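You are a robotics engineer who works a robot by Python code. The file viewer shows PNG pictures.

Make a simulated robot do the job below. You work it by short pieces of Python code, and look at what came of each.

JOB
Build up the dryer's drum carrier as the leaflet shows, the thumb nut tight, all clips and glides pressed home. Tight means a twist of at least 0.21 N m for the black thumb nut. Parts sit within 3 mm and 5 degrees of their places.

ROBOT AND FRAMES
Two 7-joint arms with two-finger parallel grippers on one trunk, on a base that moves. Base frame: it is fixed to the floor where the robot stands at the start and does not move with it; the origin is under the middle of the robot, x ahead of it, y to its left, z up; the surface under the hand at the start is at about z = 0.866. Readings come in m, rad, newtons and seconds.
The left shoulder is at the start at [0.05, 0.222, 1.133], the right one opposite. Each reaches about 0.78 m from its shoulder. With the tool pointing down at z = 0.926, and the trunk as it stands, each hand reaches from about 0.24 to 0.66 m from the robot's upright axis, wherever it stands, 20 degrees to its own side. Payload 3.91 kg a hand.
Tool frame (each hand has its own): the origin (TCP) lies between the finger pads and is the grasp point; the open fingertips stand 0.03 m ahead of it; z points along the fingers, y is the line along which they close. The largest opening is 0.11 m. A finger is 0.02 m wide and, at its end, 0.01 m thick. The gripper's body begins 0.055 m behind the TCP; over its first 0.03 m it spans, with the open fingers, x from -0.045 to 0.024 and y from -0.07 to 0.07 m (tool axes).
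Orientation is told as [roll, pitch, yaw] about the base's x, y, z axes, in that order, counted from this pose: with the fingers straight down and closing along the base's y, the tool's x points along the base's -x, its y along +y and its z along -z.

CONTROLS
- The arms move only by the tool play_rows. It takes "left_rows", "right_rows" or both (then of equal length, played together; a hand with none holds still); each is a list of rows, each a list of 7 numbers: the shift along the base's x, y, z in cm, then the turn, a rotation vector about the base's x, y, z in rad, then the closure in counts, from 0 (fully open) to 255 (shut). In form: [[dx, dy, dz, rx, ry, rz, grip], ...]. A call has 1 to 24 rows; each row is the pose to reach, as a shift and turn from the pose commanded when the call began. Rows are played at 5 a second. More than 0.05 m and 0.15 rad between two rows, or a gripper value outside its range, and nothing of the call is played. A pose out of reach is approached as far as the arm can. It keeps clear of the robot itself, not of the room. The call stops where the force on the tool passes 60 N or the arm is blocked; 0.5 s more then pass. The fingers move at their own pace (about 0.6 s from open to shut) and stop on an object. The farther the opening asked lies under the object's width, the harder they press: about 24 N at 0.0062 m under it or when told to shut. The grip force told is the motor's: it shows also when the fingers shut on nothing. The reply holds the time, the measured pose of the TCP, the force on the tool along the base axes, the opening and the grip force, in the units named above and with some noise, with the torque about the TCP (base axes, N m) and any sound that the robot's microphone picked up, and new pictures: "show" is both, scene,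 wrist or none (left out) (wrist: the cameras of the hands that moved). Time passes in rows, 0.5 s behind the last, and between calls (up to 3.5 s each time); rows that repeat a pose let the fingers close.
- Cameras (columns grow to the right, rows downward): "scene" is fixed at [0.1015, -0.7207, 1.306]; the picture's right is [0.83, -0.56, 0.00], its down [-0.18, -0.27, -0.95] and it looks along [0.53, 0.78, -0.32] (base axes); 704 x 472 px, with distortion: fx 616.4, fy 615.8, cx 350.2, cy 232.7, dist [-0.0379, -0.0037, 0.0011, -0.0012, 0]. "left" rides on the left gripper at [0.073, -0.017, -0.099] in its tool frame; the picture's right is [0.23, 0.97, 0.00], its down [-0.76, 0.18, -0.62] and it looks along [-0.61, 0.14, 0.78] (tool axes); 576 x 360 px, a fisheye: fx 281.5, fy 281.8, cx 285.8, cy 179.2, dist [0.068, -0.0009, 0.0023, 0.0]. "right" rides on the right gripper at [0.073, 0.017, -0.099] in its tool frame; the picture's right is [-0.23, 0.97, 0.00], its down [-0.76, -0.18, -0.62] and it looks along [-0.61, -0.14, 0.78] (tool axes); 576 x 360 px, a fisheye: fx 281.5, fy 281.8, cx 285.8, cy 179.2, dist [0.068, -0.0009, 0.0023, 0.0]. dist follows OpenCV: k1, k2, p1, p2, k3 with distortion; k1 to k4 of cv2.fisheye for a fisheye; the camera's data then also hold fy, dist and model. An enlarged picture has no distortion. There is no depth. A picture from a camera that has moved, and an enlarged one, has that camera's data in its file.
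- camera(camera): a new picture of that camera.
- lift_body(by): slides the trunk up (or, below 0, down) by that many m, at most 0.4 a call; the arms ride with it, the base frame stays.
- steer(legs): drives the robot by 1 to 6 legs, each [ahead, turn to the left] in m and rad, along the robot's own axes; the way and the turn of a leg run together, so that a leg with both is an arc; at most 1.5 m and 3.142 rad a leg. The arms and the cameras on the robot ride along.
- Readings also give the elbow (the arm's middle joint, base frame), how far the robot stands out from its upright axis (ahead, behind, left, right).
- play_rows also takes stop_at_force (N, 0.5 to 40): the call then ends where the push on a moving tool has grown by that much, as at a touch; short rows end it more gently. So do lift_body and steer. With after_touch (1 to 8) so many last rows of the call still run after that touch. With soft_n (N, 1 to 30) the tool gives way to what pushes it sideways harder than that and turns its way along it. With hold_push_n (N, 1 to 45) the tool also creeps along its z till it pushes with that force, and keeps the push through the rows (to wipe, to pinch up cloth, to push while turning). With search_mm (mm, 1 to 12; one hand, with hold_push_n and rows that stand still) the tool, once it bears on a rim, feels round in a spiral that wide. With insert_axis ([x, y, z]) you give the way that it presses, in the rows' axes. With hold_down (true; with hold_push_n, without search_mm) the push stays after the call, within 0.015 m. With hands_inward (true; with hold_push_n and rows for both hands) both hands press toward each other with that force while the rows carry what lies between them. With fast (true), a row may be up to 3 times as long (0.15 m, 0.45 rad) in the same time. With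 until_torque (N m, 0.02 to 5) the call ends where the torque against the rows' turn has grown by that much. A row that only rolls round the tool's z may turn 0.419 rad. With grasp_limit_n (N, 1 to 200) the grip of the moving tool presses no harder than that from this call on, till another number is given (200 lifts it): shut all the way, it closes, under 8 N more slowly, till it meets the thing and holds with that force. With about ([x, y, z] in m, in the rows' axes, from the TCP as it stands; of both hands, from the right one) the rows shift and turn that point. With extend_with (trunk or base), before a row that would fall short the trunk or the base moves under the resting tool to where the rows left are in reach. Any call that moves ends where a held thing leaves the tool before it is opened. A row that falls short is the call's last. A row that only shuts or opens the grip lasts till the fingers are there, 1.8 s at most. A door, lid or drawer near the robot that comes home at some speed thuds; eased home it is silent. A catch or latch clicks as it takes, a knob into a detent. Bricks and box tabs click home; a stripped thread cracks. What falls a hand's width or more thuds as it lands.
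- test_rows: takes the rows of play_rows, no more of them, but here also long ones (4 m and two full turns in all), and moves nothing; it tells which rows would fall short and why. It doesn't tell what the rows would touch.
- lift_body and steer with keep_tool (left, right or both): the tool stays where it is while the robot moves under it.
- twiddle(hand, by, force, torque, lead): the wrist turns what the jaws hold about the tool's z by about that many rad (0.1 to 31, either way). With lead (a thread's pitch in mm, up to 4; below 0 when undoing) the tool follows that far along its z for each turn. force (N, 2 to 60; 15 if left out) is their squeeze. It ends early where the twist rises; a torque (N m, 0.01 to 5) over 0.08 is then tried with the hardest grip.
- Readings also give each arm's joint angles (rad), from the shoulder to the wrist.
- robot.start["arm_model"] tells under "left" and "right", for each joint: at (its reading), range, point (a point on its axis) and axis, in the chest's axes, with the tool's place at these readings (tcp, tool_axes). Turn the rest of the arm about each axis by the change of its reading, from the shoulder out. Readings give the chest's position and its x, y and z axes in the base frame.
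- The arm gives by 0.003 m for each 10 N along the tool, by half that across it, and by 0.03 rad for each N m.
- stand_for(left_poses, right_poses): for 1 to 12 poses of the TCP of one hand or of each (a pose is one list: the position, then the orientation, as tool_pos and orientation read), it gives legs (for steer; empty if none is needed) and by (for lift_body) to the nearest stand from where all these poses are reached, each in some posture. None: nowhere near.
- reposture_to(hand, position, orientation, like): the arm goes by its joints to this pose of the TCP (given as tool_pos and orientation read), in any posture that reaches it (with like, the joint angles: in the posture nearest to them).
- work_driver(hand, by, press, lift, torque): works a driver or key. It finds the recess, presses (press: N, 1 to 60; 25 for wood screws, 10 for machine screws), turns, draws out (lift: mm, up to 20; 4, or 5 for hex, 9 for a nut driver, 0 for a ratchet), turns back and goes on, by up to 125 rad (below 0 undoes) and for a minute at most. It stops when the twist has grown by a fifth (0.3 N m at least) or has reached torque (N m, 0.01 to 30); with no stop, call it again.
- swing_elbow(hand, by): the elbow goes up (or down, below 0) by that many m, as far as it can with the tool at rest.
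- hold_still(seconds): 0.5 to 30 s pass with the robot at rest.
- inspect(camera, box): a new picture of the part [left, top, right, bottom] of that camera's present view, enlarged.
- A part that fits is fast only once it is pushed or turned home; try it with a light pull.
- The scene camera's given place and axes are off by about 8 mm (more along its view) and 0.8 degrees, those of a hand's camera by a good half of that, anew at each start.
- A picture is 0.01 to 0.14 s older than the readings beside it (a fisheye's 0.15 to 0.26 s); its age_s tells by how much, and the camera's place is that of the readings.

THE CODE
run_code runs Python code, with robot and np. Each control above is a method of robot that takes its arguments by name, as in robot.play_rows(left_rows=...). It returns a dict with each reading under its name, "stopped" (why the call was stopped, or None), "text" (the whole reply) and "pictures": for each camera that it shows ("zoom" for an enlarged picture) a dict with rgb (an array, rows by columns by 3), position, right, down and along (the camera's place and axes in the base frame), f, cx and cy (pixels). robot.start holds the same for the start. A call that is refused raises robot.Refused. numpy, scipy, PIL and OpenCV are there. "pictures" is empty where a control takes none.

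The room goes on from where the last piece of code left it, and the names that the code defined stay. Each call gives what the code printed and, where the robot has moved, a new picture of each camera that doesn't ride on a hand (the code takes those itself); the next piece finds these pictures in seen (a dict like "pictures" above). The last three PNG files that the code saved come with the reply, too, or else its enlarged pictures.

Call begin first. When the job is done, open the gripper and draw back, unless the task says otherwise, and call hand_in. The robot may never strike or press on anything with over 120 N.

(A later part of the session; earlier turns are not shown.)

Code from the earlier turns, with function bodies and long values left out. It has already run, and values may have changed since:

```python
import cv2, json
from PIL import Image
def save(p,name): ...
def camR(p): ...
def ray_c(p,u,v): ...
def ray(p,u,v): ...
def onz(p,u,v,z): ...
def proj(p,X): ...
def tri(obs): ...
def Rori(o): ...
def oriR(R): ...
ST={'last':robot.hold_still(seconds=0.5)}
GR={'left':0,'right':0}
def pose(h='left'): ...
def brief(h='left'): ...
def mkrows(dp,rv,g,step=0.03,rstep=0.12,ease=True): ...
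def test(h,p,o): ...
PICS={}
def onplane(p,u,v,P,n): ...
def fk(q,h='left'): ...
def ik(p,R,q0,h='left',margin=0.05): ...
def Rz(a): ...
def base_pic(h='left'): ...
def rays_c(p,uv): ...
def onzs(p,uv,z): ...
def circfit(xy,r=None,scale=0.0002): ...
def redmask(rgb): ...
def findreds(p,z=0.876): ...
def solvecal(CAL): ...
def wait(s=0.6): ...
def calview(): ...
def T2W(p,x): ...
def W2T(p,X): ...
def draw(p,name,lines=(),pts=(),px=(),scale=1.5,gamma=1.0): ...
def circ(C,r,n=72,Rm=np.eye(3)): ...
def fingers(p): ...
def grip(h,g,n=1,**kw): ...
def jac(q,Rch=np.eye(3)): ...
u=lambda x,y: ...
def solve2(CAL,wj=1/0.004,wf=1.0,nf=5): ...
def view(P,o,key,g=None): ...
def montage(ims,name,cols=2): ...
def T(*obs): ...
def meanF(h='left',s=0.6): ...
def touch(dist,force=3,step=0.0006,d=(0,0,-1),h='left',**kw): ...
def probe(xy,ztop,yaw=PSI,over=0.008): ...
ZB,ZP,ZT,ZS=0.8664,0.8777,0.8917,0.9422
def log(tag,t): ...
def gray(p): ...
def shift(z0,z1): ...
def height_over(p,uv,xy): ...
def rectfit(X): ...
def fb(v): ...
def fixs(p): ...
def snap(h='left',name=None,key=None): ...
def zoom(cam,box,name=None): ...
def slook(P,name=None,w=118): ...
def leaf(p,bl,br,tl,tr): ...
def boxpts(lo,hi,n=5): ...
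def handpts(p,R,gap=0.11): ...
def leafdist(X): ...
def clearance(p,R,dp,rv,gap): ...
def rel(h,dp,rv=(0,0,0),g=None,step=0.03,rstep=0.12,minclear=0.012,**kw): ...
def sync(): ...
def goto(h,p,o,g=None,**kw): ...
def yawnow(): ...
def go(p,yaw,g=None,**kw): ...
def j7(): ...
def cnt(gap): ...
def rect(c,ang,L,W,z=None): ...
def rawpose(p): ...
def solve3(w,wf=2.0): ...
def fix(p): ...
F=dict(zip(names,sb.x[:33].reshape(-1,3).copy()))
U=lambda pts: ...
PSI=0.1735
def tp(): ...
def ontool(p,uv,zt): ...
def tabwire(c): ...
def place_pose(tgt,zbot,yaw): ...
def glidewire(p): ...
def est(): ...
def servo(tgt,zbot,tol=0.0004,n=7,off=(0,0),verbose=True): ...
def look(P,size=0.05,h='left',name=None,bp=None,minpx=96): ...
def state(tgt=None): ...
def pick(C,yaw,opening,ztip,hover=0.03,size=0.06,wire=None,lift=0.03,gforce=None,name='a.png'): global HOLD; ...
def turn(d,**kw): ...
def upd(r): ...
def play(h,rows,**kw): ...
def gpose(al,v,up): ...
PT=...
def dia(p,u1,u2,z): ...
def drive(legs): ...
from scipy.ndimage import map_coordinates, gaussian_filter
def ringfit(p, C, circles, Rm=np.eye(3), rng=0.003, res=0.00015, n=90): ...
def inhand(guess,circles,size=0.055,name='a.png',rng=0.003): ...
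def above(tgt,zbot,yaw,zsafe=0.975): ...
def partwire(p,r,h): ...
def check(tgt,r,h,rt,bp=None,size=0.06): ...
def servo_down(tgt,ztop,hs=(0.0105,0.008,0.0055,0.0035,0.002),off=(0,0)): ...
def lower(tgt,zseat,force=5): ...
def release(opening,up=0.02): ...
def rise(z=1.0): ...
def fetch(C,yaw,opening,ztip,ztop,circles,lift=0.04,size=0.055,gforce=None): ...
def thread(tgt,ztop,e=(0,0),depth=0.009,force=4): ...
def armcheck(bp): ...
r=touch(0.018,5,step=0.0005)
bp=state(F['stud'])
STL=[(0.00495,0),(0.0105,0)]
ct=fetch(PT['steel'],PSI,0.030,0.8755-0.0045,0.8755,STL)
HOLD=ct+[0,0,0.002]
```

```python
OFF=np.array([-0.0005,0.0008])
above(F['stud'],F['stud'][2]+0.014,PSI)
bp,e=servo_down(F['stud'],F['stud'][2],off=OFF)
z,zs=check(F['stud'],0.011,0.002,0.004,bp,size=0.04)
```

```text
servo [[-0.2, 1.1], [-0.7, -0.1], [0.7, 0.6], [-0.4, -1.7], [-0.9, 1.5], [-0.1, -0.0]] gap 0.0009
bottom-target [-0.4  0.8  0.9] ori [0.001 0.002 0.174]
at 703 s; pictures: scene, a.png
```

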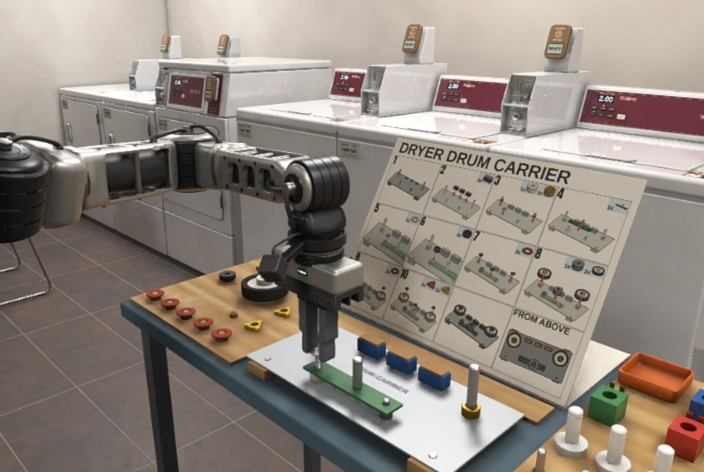

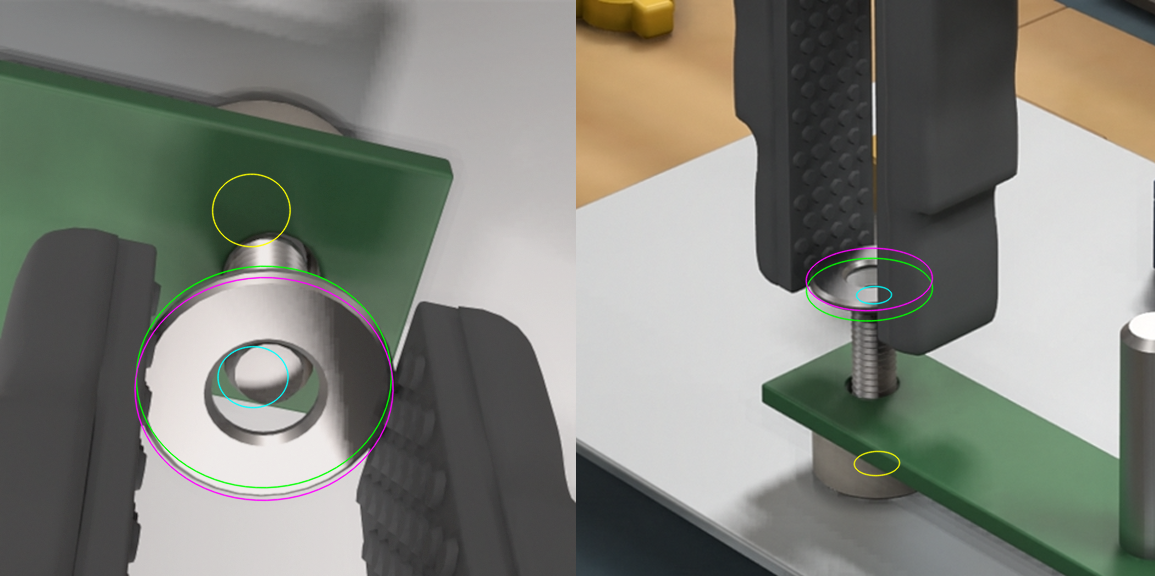

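```python
ok=thread(F['stud'],F['stud'][2],e=(-0.001,0.001),force=2.5)
if ok:
    r=touch(0.012,3,step=0.0005); print(r['stopped']); bp=state(F['stud'])
    z,zs=check(F['stud'],0.011,0.002,0.004,bp,size=0.04)
```

```text
bottom z 0.9042 dxy [-0.2  1.4] F [0.07 0.11 0.08] T [0.01, 0.01, 0.0] gap 0.021 ori [0.001 0.001 0.173]
threaded True stopped False
stopped in row 21 (left hand): the force on the tool changed by as much as was asked; the commanded pose now lies on the row's line, as far along as the tool got
bottom z 0.8962 dxy [-1.4  0.9] F [0.2  0.12 0.49] T [0.02, 0.01, 0.0] gap 0.021 ori [0.001 0.001 0.174]
bottom-target [ -1.4   0.9 -15.9] ori [0.001 0.001 0.174]
at 713 s; pictures: scene, a.png
```

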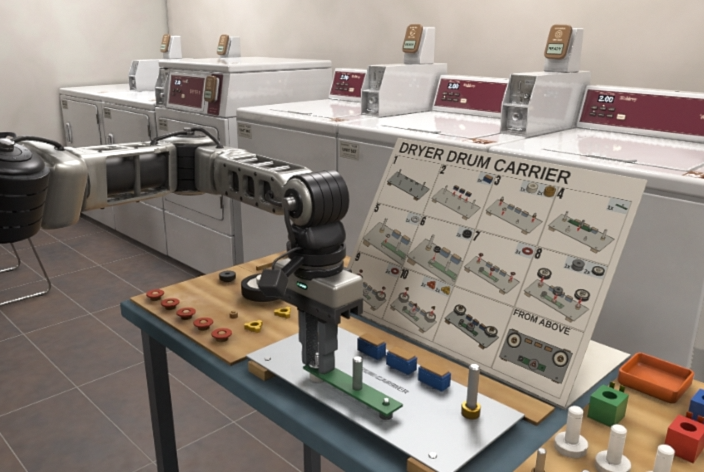

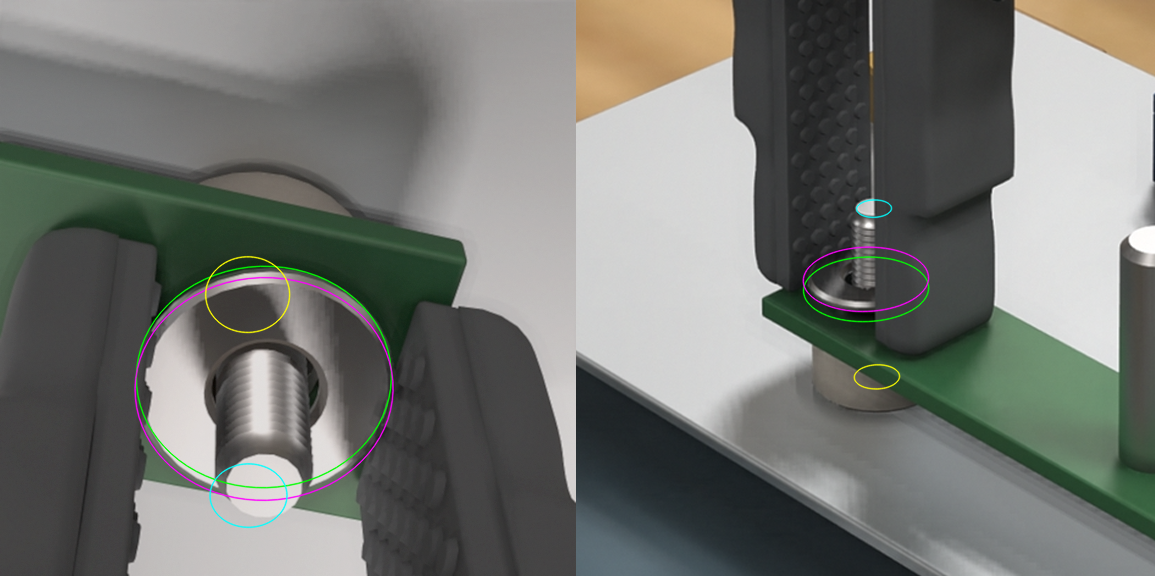

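```python
rel('left',[0,0,0.0008]); release(0.029,up=0.03); rise(0.995); slook(F['stud']-[0,0,0.012],'c.png')
NUT=[(0.005,0),(0.0145,0)]
ex=np.array([np.cos(PSI),np.sin(PSI),0])
ct=fetch(PT['nut']-0.0008*ex,PSI,0.040,ZB+0.004,ZB+0.0138,NUT); HOLD=ct+[0,0,0.0138]
slook(T2W(est(),HOLD),'a.png');
```

```text
servo [[-1.1, 2.2, -12.8], [-0.7, -0.1, -0.0], [0.5, -0.8, 0.2], [-0.3, -0.5, 0.3]]
at depth [ 0.6 -0.3 -2.8]
left pos [0.5218, 0.2571, 0.8974] ori [0.001, 0.001, 0.175] F [0.0, 0.2, 0.0] gap 0.0285 gf 24.2 stop None
tcp z [np.float64(0.8980523903814123), np.float64(0.8980037500815395)] F [-0.35, 0.22, 0.17] C in tool [ 0.0004 -0.0004  0.0179]
in hand [ 0.0007 -0.0001  0.0178] score 0.418
at 735 s; pictures: scene, c.png, b.png, a.png
```

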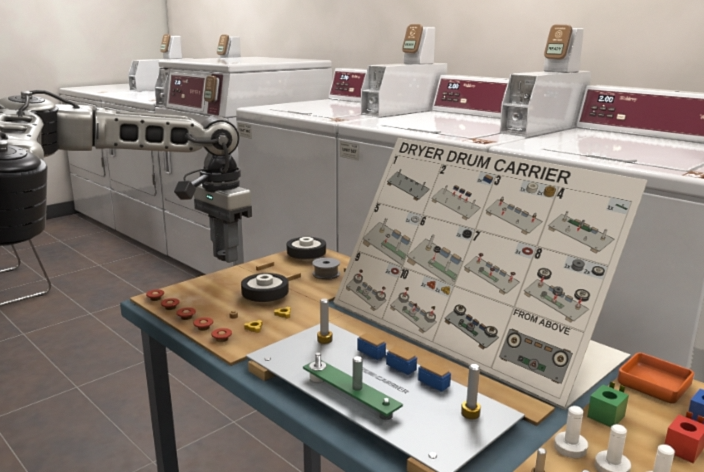

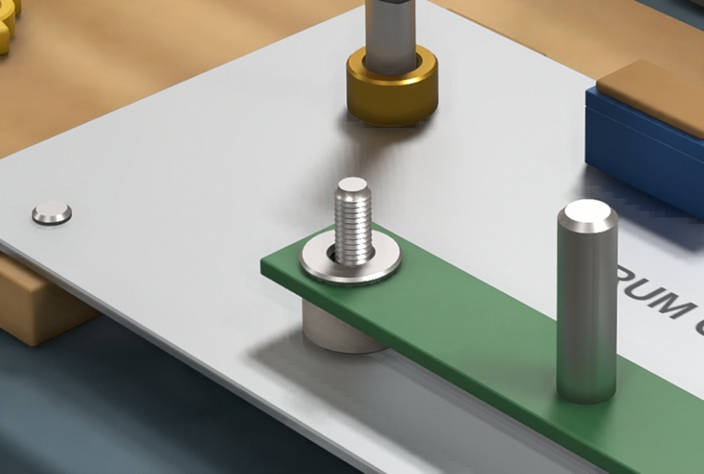

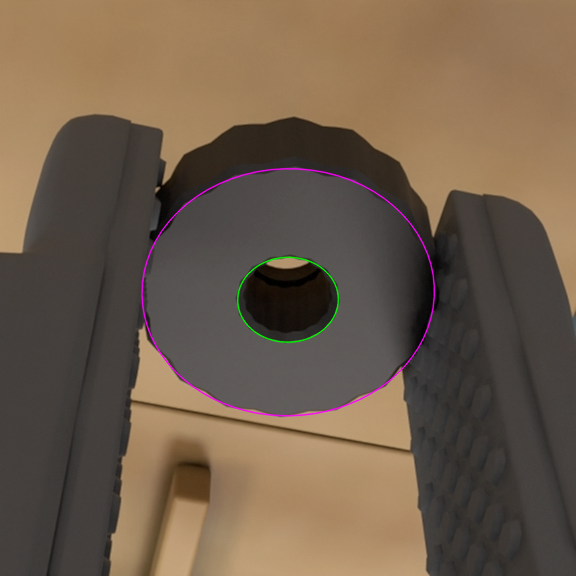

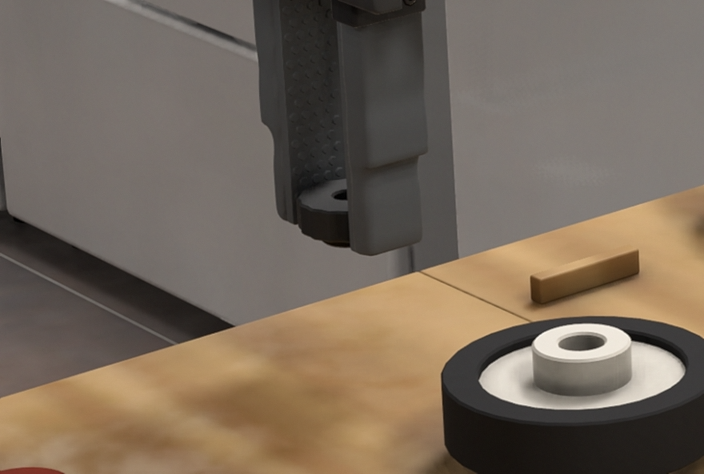

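```python
OFF=np.array([-0.0006,0.001])
rise(1.0); go([*F['stud'][:2],1.0],PSI); print(j7())
d=2.65-j7(); turn(d); YN=yawnow(); print(j7(),YN)
above(F['stud'],F['stud'][2]+0.014,YN,zsafe=0.96)
bp,e=servo_down(F['stud'],F['stud'][2],off=OFF*0.6); print(j7())
z,zs=check(F['stud'],0.015,0.0138,0.004,bp,size=0.06)
```

```text
-1.466
2.651 -1.9931852272595538
servo [[-0.0, 0.8], [-0.1, 0.4], [0.1, 0.9], [1.0, 1.4], [-0.4, -0.2], [-1.1, -0.6]] gap -0.0000
2.63
bottom-target [ 0.7  1.2 -0. ] ori [-0.006 -0.003 -1.997]
at 755 s; pictures: scene, a.png
```

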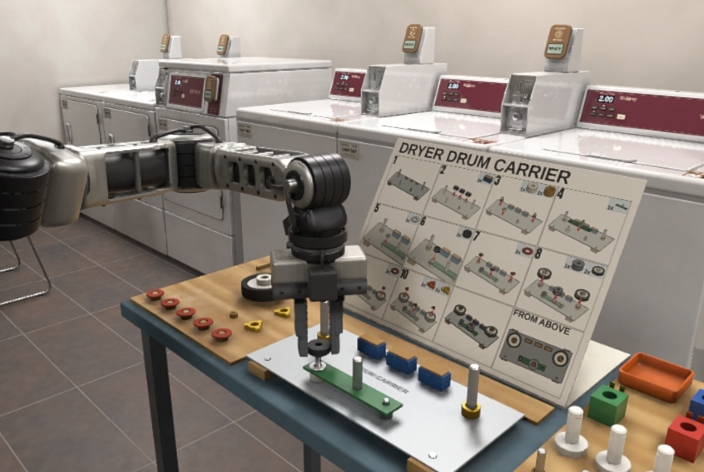

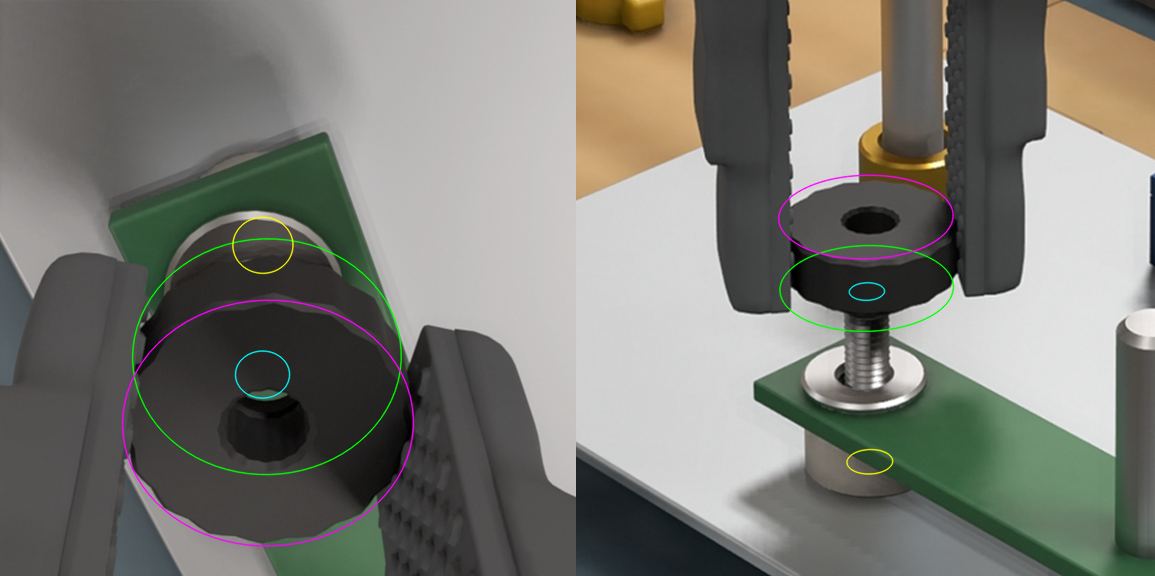

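```python
rel('left',[-0.001,-0.0005,0.001]); state(F['stud'])
r=touch(0.010,3,step=0.0004); print(r['stopped']); bp=state(F['stud'])
z,zs=check(F['stud'],0.015,0.0138,0.004,bp,size=0.06)
```

```text
bottom z 0.9142 dxy [-0.8  0.3] F [ 0.13  0.2  -0.21] T [0.03, -0.02, 0.03] gap 0.0283 ori [-0.007 -0.003 -1.995]
None
bottom z 0.9034 dxy [-0.7  0.8] F [1.7  2.25 0.28] T [0.05, -0.06, -0.02] gap 0.0283 ori [-0.001  0.003 -1.993]
bottom-target [-0.7  0.8 -8.7] ori [-0.001  0.003 -1.993]
at 763 s; pictures: scene, a.png
```

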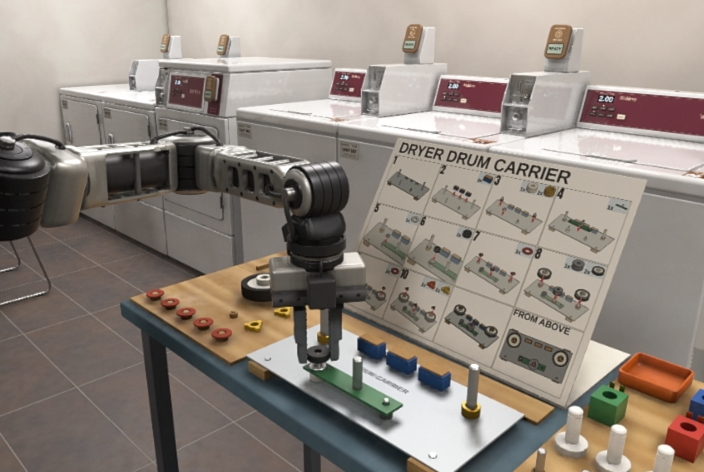

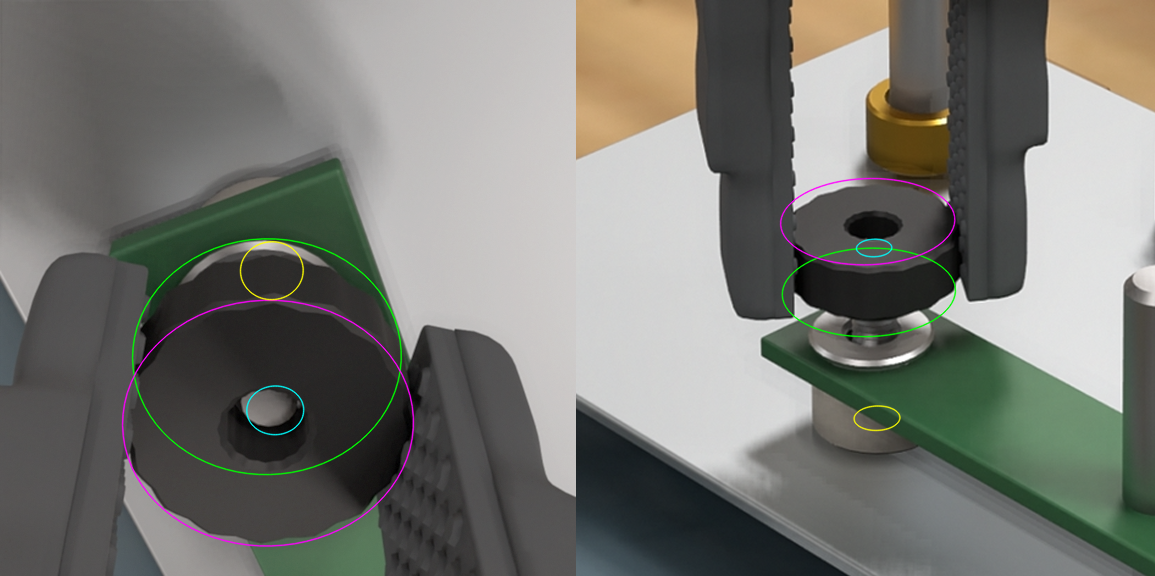

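```python
rel('left',[0.0003,0.0004,0])
r=touch(0.009,3,step=0.0004); print(r['stopped']); bp=state(F['stud'])
z,zs=check(F['stud'],0.015,0.0138,0.004,bp,size=0.06)
```

```text
stopped in row 13 (left hand): the force on the tool changed by as much as was asked; the commanded pose now lies on the row's line, as far along as the tool got
bottom z 0.9014 dxy [0.4 0.9] F [0.1  0.09 0.  ] T [0.03, -0.05, -0.01] gap 0.0283 ori [-0.     0.002 -1.995]
bottom-target [  0.4   0.9 -10.7] ori [-0.     0.002 -1.995]
at 767 s; pictures: scene, a.png
```

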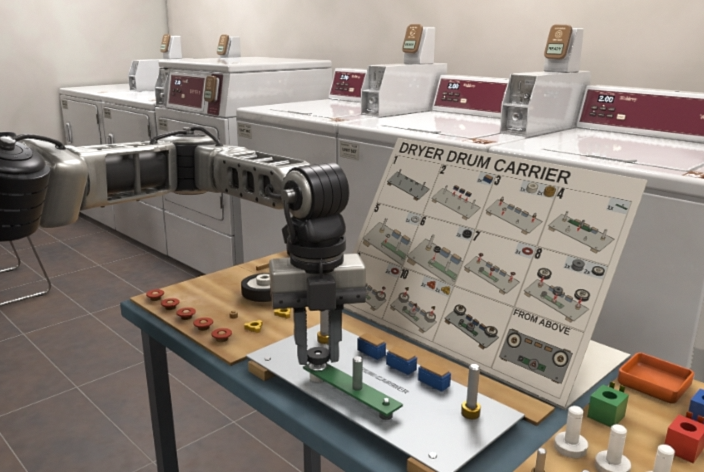

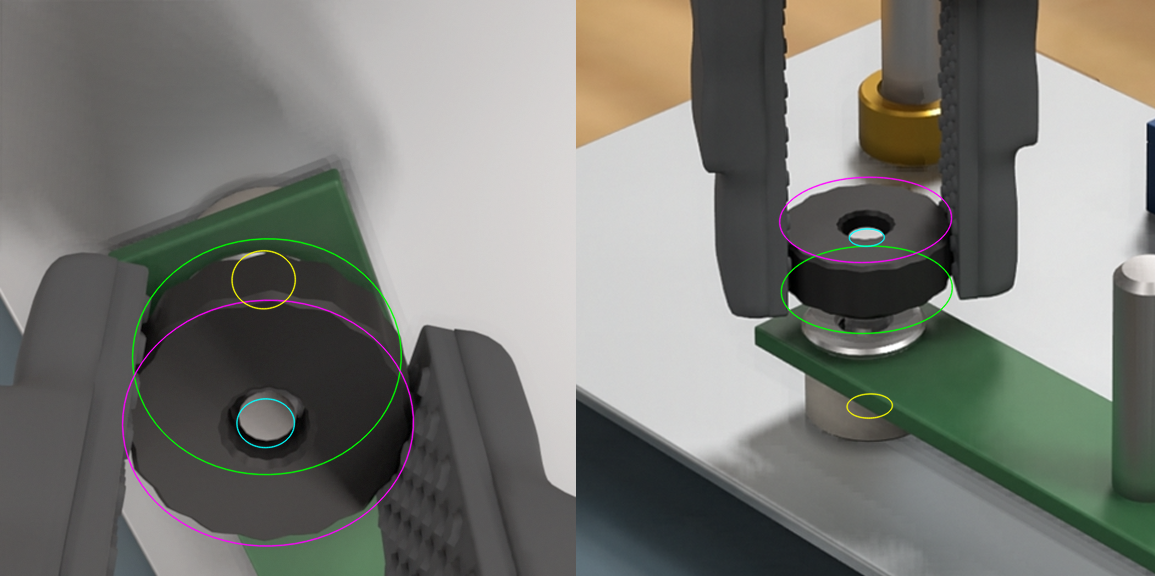

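```python
def spin(a,push=3,tq=0.12,st=0.2):
    n=int(np.ceil(abs(a)/st)); rows=[[0,0,0,0,0,-a*(i+1)/n,GR['left']] for i in range(n)]
    r=play('left',rows,hold_push_n=push,until_torque=tq); 
    print(r['stopped'],'j7',j7(),[l for l in r['text'].split('\n') if 'push' in l or 'creep' in l or 'went' in l]); return r
for i in range(4):
    r=spin(1.3); bp=state(F['stud'])
    if r['stopped']: break
z,zs=check(F['stud'],0.015,0.0138,0.004,bp,size=0.06)
```

```text
None j7 1.342 []
bottom z 0.9012 dxy [-0.  1.] F [1.42 2.75 2.44] T [0.02, -0.05, 0.03] gap 0.0282 ori [-0.001  0.004  2.991]
None j7 0.038 []
bottom z 0.9006 dxy [0.1 0.2] F [0.64 1.08 3.12] T [-0.06, 0.04, 0.04] gap 0.0282 ori [-0.003  0.     1.688]
None j7 -1.262 []
bottom z 0.9005 dxy [-1.   0.5] F [1.95 2.5  2.7 ] T [0.08, 0.08, 0.0] gap 0.0282 ori [ 0.002 -0.001  0.387]
None j7 -2.567 []
bottom z 0.9000 dxy [-0.6  1.4] F [1.8  2.93 3.26] T [-0.01, 0.08, 0.01] gap 0.0282 ori [ 0.001  0.001 -0.916]
bottom-target [ -0.6   1.4 -12.1] ori [ 0.001  0.001 -0.916]
at 778 s; pictures: scene, a.png
```

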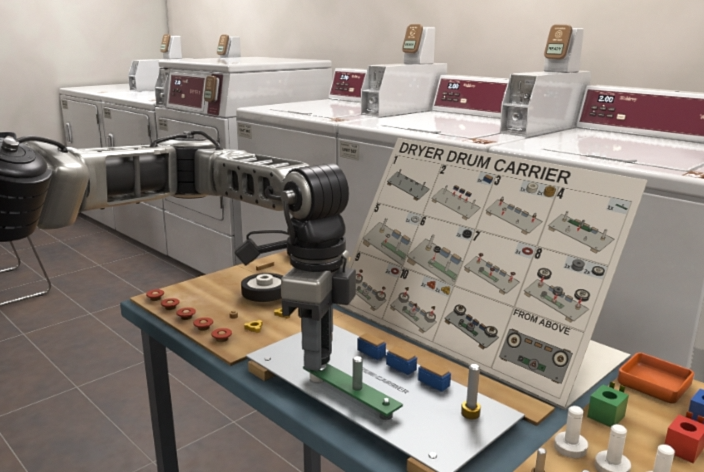

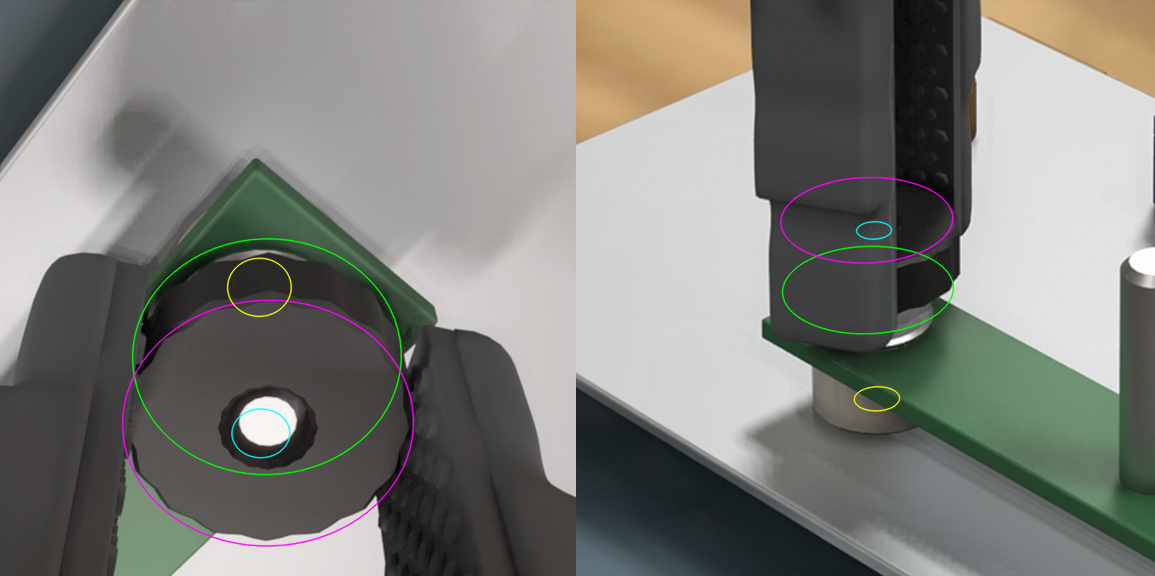

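```python
PICS['nut_in']=z
grip('left',cnt(0.04)); wait(0.8); bp=state(F['stud'])
z=look(T2W(bp,HOLD-[0,0,0.008]),0.04,bp=bp); i1=draw(z,None,[circ(F['stud'],0.003)],gamma=0.55,scale=1.0)
turn(2.05); wait(); print(j7(),yawnow())
zs=slook(F['stud']-[0,0,0.006],w=80); i2=draw(zs,None,[circ([*F['stud'][:2],0.9138],0.015),circ([*F['stud'][:2],0.904],0.015)],gamma=0.6,scale=576/472)
Image.fromarray(np.hstack([i1,i2[:576,100:-100]])).save('a.png')
```

```text
bottom z 0.9000 dxy [-0.1  1.6] F [-0.09  0.03 -0.22] T [-0.03, -0.01, 0.0] gap 0.0402 ori [-0.     0.001 -0.921]
-0.511 1.1400000799200318
at 785 s; pictures: scene, a.png
```

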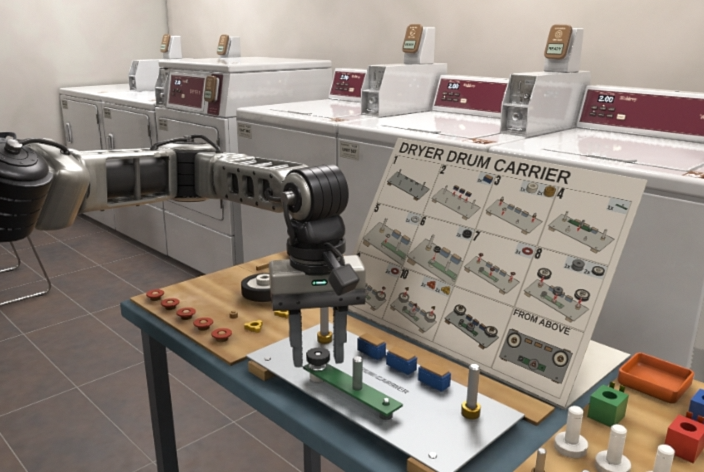

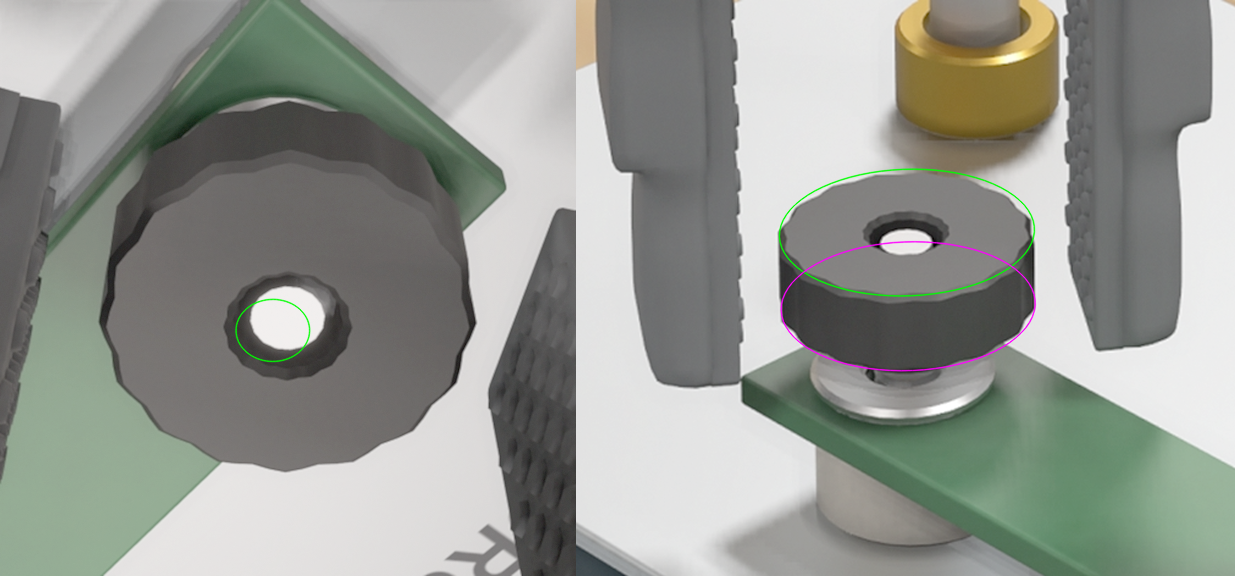

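```python
rel('left',[0,0,0.0015])
def nutpos(zt):
    bp=est(); Cn=np.array([*F['stud'][:2],zt]); z=look(Cn,0.05,bp=bp); C_,s_=ringfit(z,Cn,NUT); e=C_-T2W(z,[0.0003,0,0.018]); print('nut-tcp',(e*1000).round(1),'score %.2f'%s_,'tcp z',z['tp'][2].round(4)); return e
for i in range(3):
    e=nutpos(0.9138)
    if np.linalg.norm(e[:2])<0.0006: break
    rel('left',[e[0]*0.8,e[1]*0.8,0])
r=upd(robot.twiddle(hand='left',by=12.0,force=15,torque=0.07,lead=1.25)); sync(); GR['left']=cnt(r['left_finger_gap'])
print(r['text']); wait()
zs=slook(F['stud']-[0,0,0.006],w=80); draw(zs,'a.png',[circ([*F['stud'][:2],0.9138],0.015)],gamma=0.6,scale=1.2)
```

```text
nut-tcp [ 0.3  0.2 -0.7] score 0.35 tcp z 0.9325
time: 832.2
left_tool_pos: [0.4721, -0.1311, 0.9304]
left_orientation: [-0.001, 0.006, 1.695]
left_force: [0.0, -0.6, -0.7]
left_mean force: [0.01, -0.15, -0.18]
left_torque: [-0.02, -0.01, -0.01]
left_finger_gap: 0.0444
left_grip_force: 0.0
left_joint angles: [0.785, 1.246, -0.723, 2.039, -1.737, 1.747, 0.024]
left_elbow: [0.4227, 0.1494, 1.0715]
right_tool_pos: [-0.1348, -0.4561, 0.5798]
right_orientation: [0.0, -0.302, -0.793]
right_force: [0.7, 0.1, 0.0]
right_mean force: [0.21, -0.06, -0.07]
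right_torque: [0.02, -0.03, 0.01]
right_finger_gap: 0.0235
right_grip_force: 0.1
right_joint angles: [-0.733, 0.485, -0.063, 1.799, -2.861, 0.723, -2.901]
right_elbow: [-0.3654, -0.2749, 0.9247]
trunk travel left (down, up): [-0.38, 0.103]
robot x, y, heading: [-0.0276, -0.1028, -0.796]
stands out: [0.465, 0.293, 0.57, 0.423]
chest position: [-0.0292, -0.1019, 1.1366]
chest axes: [[0.6996, -0.7145, 0.0], [0.7145, 0.6996, 0.0], [0.0, 0.0, 1.0]]
fingers rolled: 12.008
strokes: 6
at 833 s; pictures: scene, a.png
```

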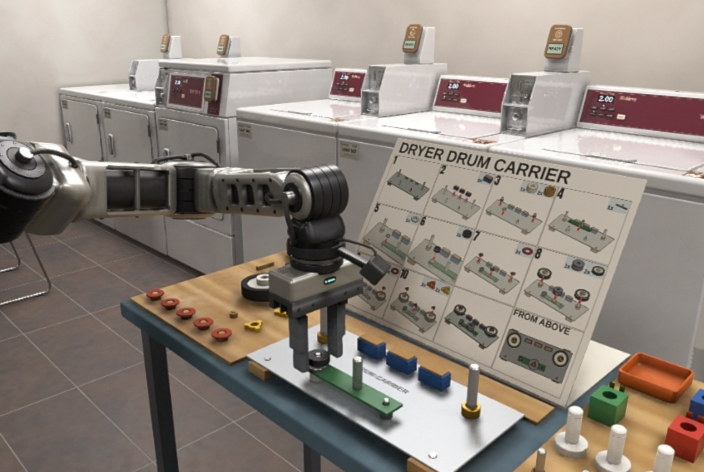

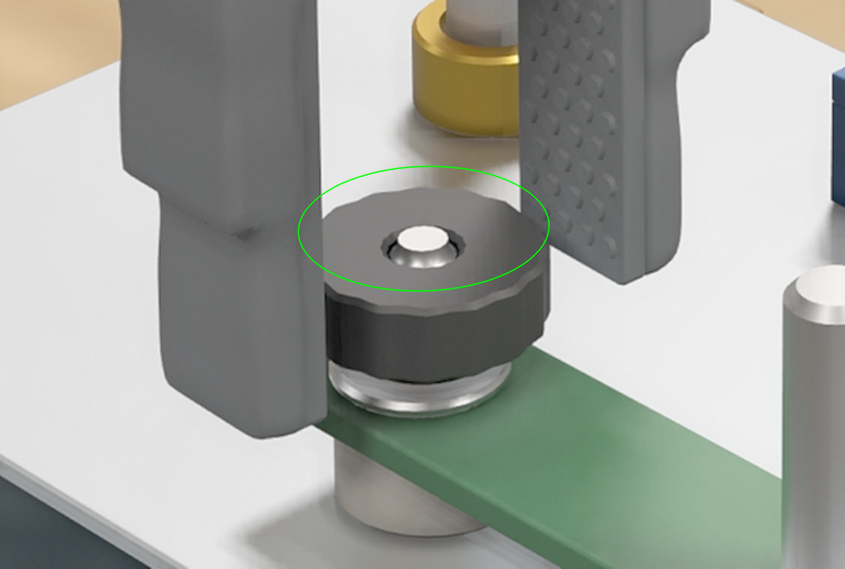

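```python
e=nutpos(0.9112)
if np.linalg.norm(e[:2])>0.0007: rel('left',[e[0]*0.7,e[1]*0.7,0])
r=upd(robot.twiddle(hand='left',by=16.0,force=15,torque=0.30,lead=1.25)); sync(); GR['left']=cnt(r['left_finger_gap'])
print(r['stopped']); print([l for l in r['text'].split('\n') if not l.startswith(('right','chest','trunk','stands','robot'))]); wait()
zs=slook(F['stud']-[0,0,0.006],w=80); draw(zs,'a.png',[circ([*F['stud'][:2],0.9093],0.015)],gamma=0.6,scale=1.2)
```

```text
nut-tcp [ 0.1  0.1 -1.6] score 0.29 tcp z 0.9308
the twist at the wrist rose to the torque asked for
['time: 868.4', 'left_tool_pos: [0.4716, -0.1308, 0.93]', 'left_orientation: [-0.01, -0.002, 0.067]', 'left_force: [0.6, 0.3, -0.1]', 'left_mean force: [-0.13, 0.13, 0.15]', 'left_torque: [-0.04, 0.01, 0.0]', 'left_finger_gap: 0.0444', 'left_grip_force: 0.1', 'left_joint angles: [0.78, 1.253, -0.724, 2.04, -1.738, 1.733, -1.606]', 'left_elbow: [0.4254, 0.1528, 1.0734]', 'fingers rolled: 7.802', 'strokes: 5', 'stopped: the twist at the wrist rose to the torque asked for']
at 869 s; pictures: scene, a.png
```

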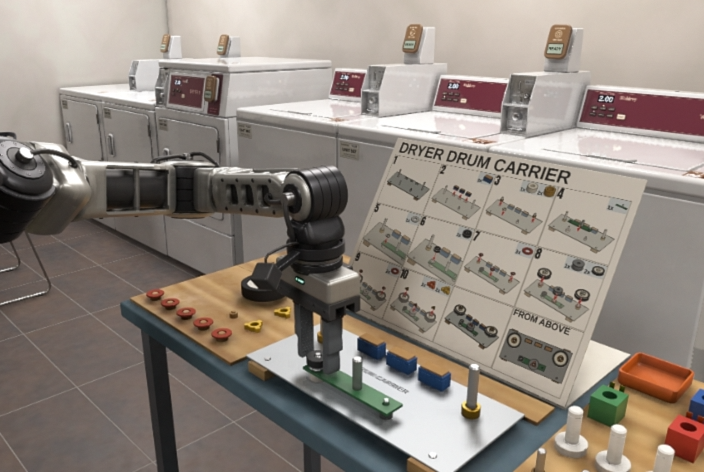

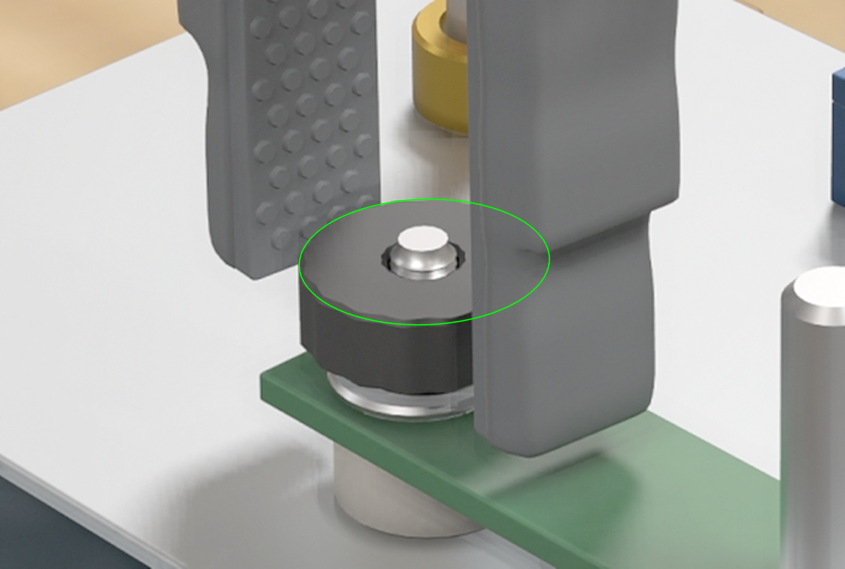

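```python
def meanT(n=6):
    return np.mean([wait(0.5)['left_torque'] for i in range(n)],0)
e=nutpos(0.9093)
if np.linalg.norm(e[:2])>0.0007: rel('left',[e[0]*0.7,e[1]*0.7,0])
T0=meanT(); zA_=slook(F['stud']-[0,0,0.006],w=80)
grip('left',255,grasp_limit_n=200); print('T0',T0,'gripped',meanT(),ST['last']['left_mean force'],ST['last']['left_grip_force'])
y0=ST['last']['left_orientation'][2]
for i in range(14):
    rel('left',[0,0,0],[0,0,-0.008]); Tm=meanT(4)-T0; print(i,'yaw',round(ST['last']['left_orientation'][2]-y0,3),'Tz %.3f'%Tm[2],ST['last']['left_finger_gap'])
    if Tm[2]>0.28: break
print('held',meanT(8)-T0)
grip('left',cnt(0.042)); wait(0.8)
zB_=slook(F['stud']-[0,0,0.006],w=80); montage([draw(q,None,gamma=0.55,scale=1.0) for q in (zA_,zB_)],'a.png')
```

```text
nut-tcp [-0.4 -0.1 -2.1] score 0.38 tcp z 0.9294
T0 [-0.005  -0.015  -0.0167] gripped [ 0.0117 -0.0167  0.0067] [0.07, 0.19, 0.01] 23.8
0 yaw -0.007 Tz 0.087 0.0282
1 yaw -0.013 Tz 0.094 0.0282
2 yaw -0.017 Tz 0.097 0.0282
3 yaw -0.027 Tz 0.099 0.0282
4 yaw -0.035 Tz 0.114 0.0282
5 yaw -0.044 Tz 0.112 0.0282
6 yaw -0.049 Tz 0.107 0.0282
7 yaw -0.061 Tz 0.132 0.0282
8 yaw -0.068 Tz 0.102 0.0282
9 yaw -0.073 Tz 0.124 0.0282
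10 yaw -0.086 Tz 0.134 0.0282
11 yaw -0.095 Tz 0.099 0.0282
12 yaw -0.099 Tz 0.117 0.0282
13 yaw -0.107 Tz 0.134 0.0282
held [0.0063 0.0175 0.1004]
at 916 s; pictures: scene, a.png
```

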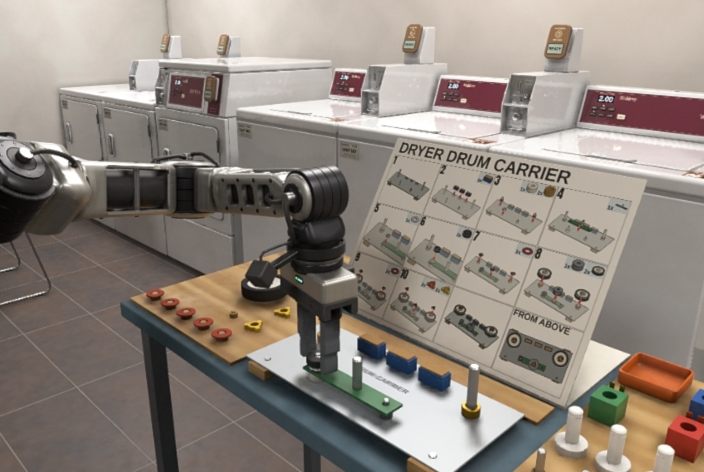

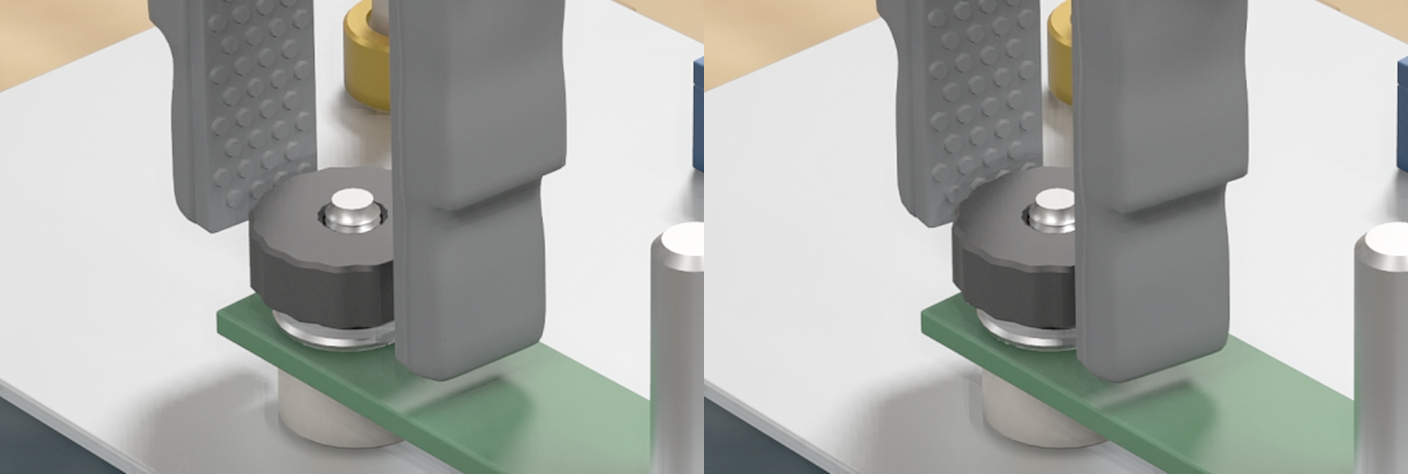

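```python
turn(1.2); e=nutpos(0.9093)
if np.linalg.norm(e[:2])>0.0007: rel('left',[e[0]*0.7,e[1]*0.7,0])
T0=meanT(10); grip('left',255); print('T0',T0,'gripped',meanT(),ST['last']['left_mean force'])
y0=ST['last']['left_orientation'][2]; zA_=look(T2W(snap(),[0,0,0.02]),0.04)
for i in range(16):
    r=rel('left',[0,0,0],[0,0,-0.06],rstep=0.015,until_torque=0.35); t1=r['left_torque'][2]-T0[2]; ts=[wait(0.5)['left_torque'][2]-T0[2] for k in range(5)]
    print(i,'yaw',round(ST['last']['left_orientation'][2]-y0,3),'Tz end %.2f'%t1,np.round(ts,2),'mean %.3f'%np.mean(ts),ST['last']['left_finger_gap'],ST['last']['left_mean force'])
    if np.mean(ts)>0.26 or r['stopped']: break
zB_=look(T2W(snap(),[0,0,0.02]),0.04); montage([draw(q,None,gamma=0.55,scale=1.0) for q in (zA_,zB_)],'a.png')
```

```text
nut-tcp [-0.8 -0.3 -2.7] score 0.39 tcp z 0.93
T0 [ 0.002 -0.001 -0.009] gripped [ 0.0317  0.0217 -0.0267] [-1.01, 0.61, 0.11]
0 yaw -0.052 Tz end 0.13 [0.09 0.08 0.07 0.06 0.11] mean 0.081 0.0287 [-0.01, -0.33, 0.33]
1 yaw -0.118 Tz end 0.15 [0.18 0.14 0.08 0.1  0.07] mean 0.113 0.0285 [0.64, 0.48, -0.05]
2 yaw -0.178 Tz end 0.28 [0.11 0.09 0.11 0.12 0.1 ] mean 0.105 0.0285 [-0.17, 0.31, 0.18]
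3 yaw -0.239 Tz end 0.30 [0.12 0.12 0.09 0.09 0.08] mean 0.099 0.0285 [-2.42, 1.79, 0.15]
4 yaw -0.296 Tz end 0.29 [0.14 0.12 0.1  0.11 0.07] mean 0.107 0.0285 [-0.19, -0.47, 0.07]
5 yaw -0.356 Tz end 0.32 [0.15 0.14 0.11 0.06 0.1 ] mean 0.111 0.0285 [1.84, 2.84, 0.07]
6 yaw -0.413 Tz end 0.32 [0.13 0.13 0.14 0.1  0.1 ] mean 0.119 0.0285 [-0.61, -0.32, 0.05]
7 yaw -0.477 Tz end 0.36 [0.18 0.1  0.08 0.14 0.09] mean 0.117 0.0285 [-0.26, -0.07, 0.28]
8 yaw -0.536 Tz end 0.36 [0.17 0.1  0.07 0.09 0.03] mean 0.091 0.0285 [0.12, -0.33, -0.21]
9 yaw -0.596 Tz end 0.22 [0.19 0.11 0.1  0.07 0.11] mean 0.115 0.0285 [-0.64, -3.53, 0.16]
10 yaw -0.656 Tz end 0.19 [0.13 0.15 0.12 0.14 0.15] mean 0.137 0.0286 [-0.66, -0.25, -0.25]
11 yaw -0.716 Tz end 0.38 [0.19 0.14 0.15 0.15 0.09] mean 0.143 0.0286 [-0.99, 0.2, -3.14]
12 yaw -0.775 Tz end 0.37 [0.21 0.15 0.15 0.14 0.11] mean 0.151 0.0286 [-0.67, 0.27, -0.18]
13 yaw -0.834 Tz end 0.28 [0.19 0.15 0.14 0.13 0.12] mean 0.145 0.0283 [-1.34, -2.54, -0.12]
14 yaw -0.894 Tz end 0.30 [0.12 0.17 0.12 0.15 0.13] mean 0.137 0.0289 [-0.29, 0.03, -0.04]
15 yaw -0.954 Tz end 0.28 [0.14 0.16 0.13 0.13 0.1 ] mean 0.131 0.0289 [1.06, 2.52, -0.24]
at 994 s; pictures: scene, a.png
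```

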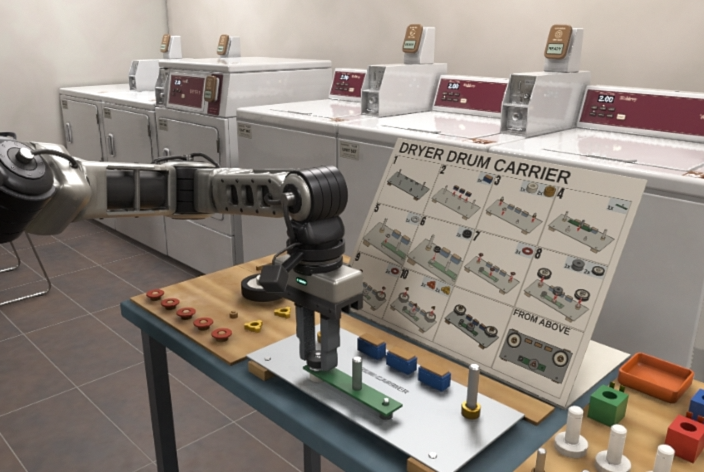

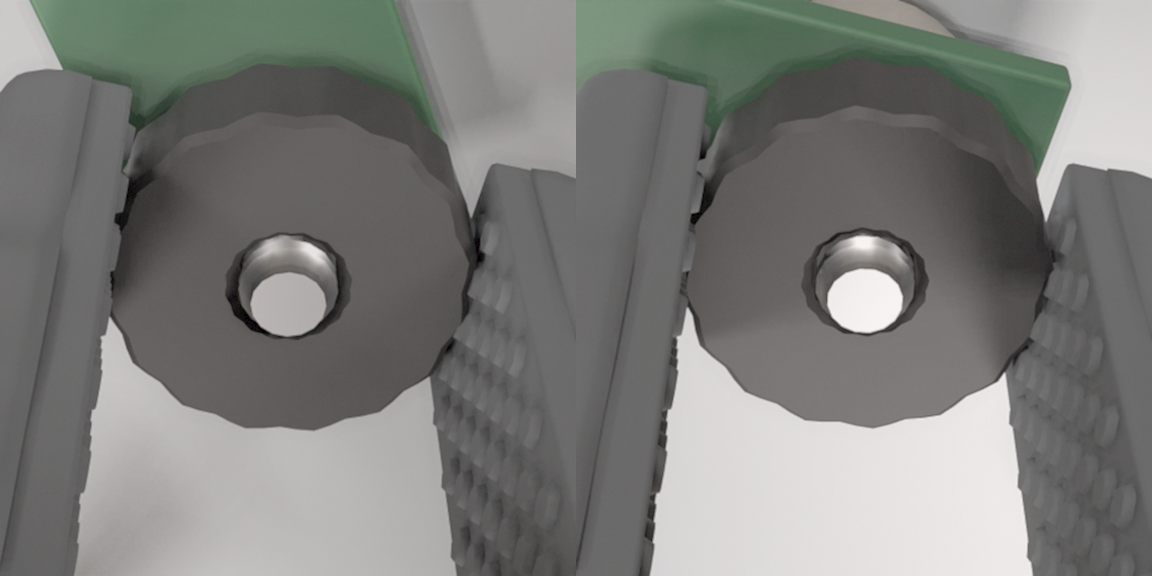

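```python
def knurl(z,zt=0.9093,plot=None):
    Cn=np.array([*F['stud'][:2],zt]); C_,s_=ringfit(z,Cn,NUT); g=cv2.cvtColor(z['rgb'],cv2.COLOR_RGB2GRAY).astype(float)
    yaw=oriR(z['tR'])[2]; a=yaw+np.linspace(-0.95,0.95,150); rr=np.linspace(0.012,0.0175,111); rad=[]
    for t in a:
        uv=proj(z,C_+np.c_[rr*np.cos(t),rr*np.sin(t),0*rr]); v=map_coordinates(g,[uv[:,1],uv[:,0]],order=1); d=np.gradient(gaussian_filter(v,1.5)); i=d.argmax(); w=np.maximum(d[max(0,i-4):i+5],0); rad.append((rr[max(0,i-4):i+5]*w).sum()/w.sum())
    rad=np.array(rad); rad=rad-np.polyval(np.polyfit(a,rad,2),a)
    amp={N:(rad*np.exp(-1j*N*a)).mean() for N in (12,14,15,16,17,18,20)}
    return amp,yaw
for q in (zA_,zB_):
    amp,yaw=knurl(q); print(round(yaw,3),{k:(round(abs(v)*1e3,3)) for k,v in amp.items()},'phase',round(-np.angle(amp[16])/16,3))
def nutphase():
    wait(0.5); z=look(T2W(snap(),[0,0,0.02]),0.04); amp,yaw=knurl(z); return round(yaw,3),round(-np.angle(amp[16])/16,3),round(abs(amp[16])*1e3,2)
print(nutphase())
for i in range(4):
    r=rel('left',[0,0,0],[0,0,-0.05],rstep=0.0125,until_torque=0.35); print('T',r['left_torque'][2],nutphase(),ST['last']['left_torque'][2])
wait(5); print('after 5 s',nutphase(),meanT(4))
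grip('left',cnt(0.042)); wait(1); print('open',nutphase())
```

```text
1.153 {12: np.float64(0.002), 14: np.float64(0.08), 15: np.float64(0.109), 16: np.float64(0.111), 17: np.float64(0.085), 18: np.float64(0.04), 20: np.float64(0.026)} phase -0.038
0.2 {12: np.float64(0.011), 14: np.float64(0.083), 15: np.float64(0.117), 16: np.float64(0.118), 17: np.float64(0.085), 18: np.float64(0.035), 20: np.float64(0.025)} phase 0.086
(np.float64(0.2), np.float64(0.086), np.float64(0.12))
T 0.25 (np.float64(0.147), np.float64(0.068), np.float64(0.12)) 0.17
T 0.27 (np.float64(0.102), np.float64(0.05), np.float64(0.11)) 0.18
T 0.16 (np.float64(0.049), np.float64(0.046), np.float64(0.11)) 0.13
T 0.15 (np.float64(-0.004), np.float64(0.04), np.float64(0.12)) 0.1
after 5 s (np.float64(-0.004), np.float64(0.038), np.float64(0.11)) [0.03   0.0075 0.0575]
open (np.float64(-0.005), np.float64(0.035), np.float64(0.11))
at 1011 s; pictures: scene, 1602_zoom.png, 1607_zoom.png, 1617_zoom.png
```

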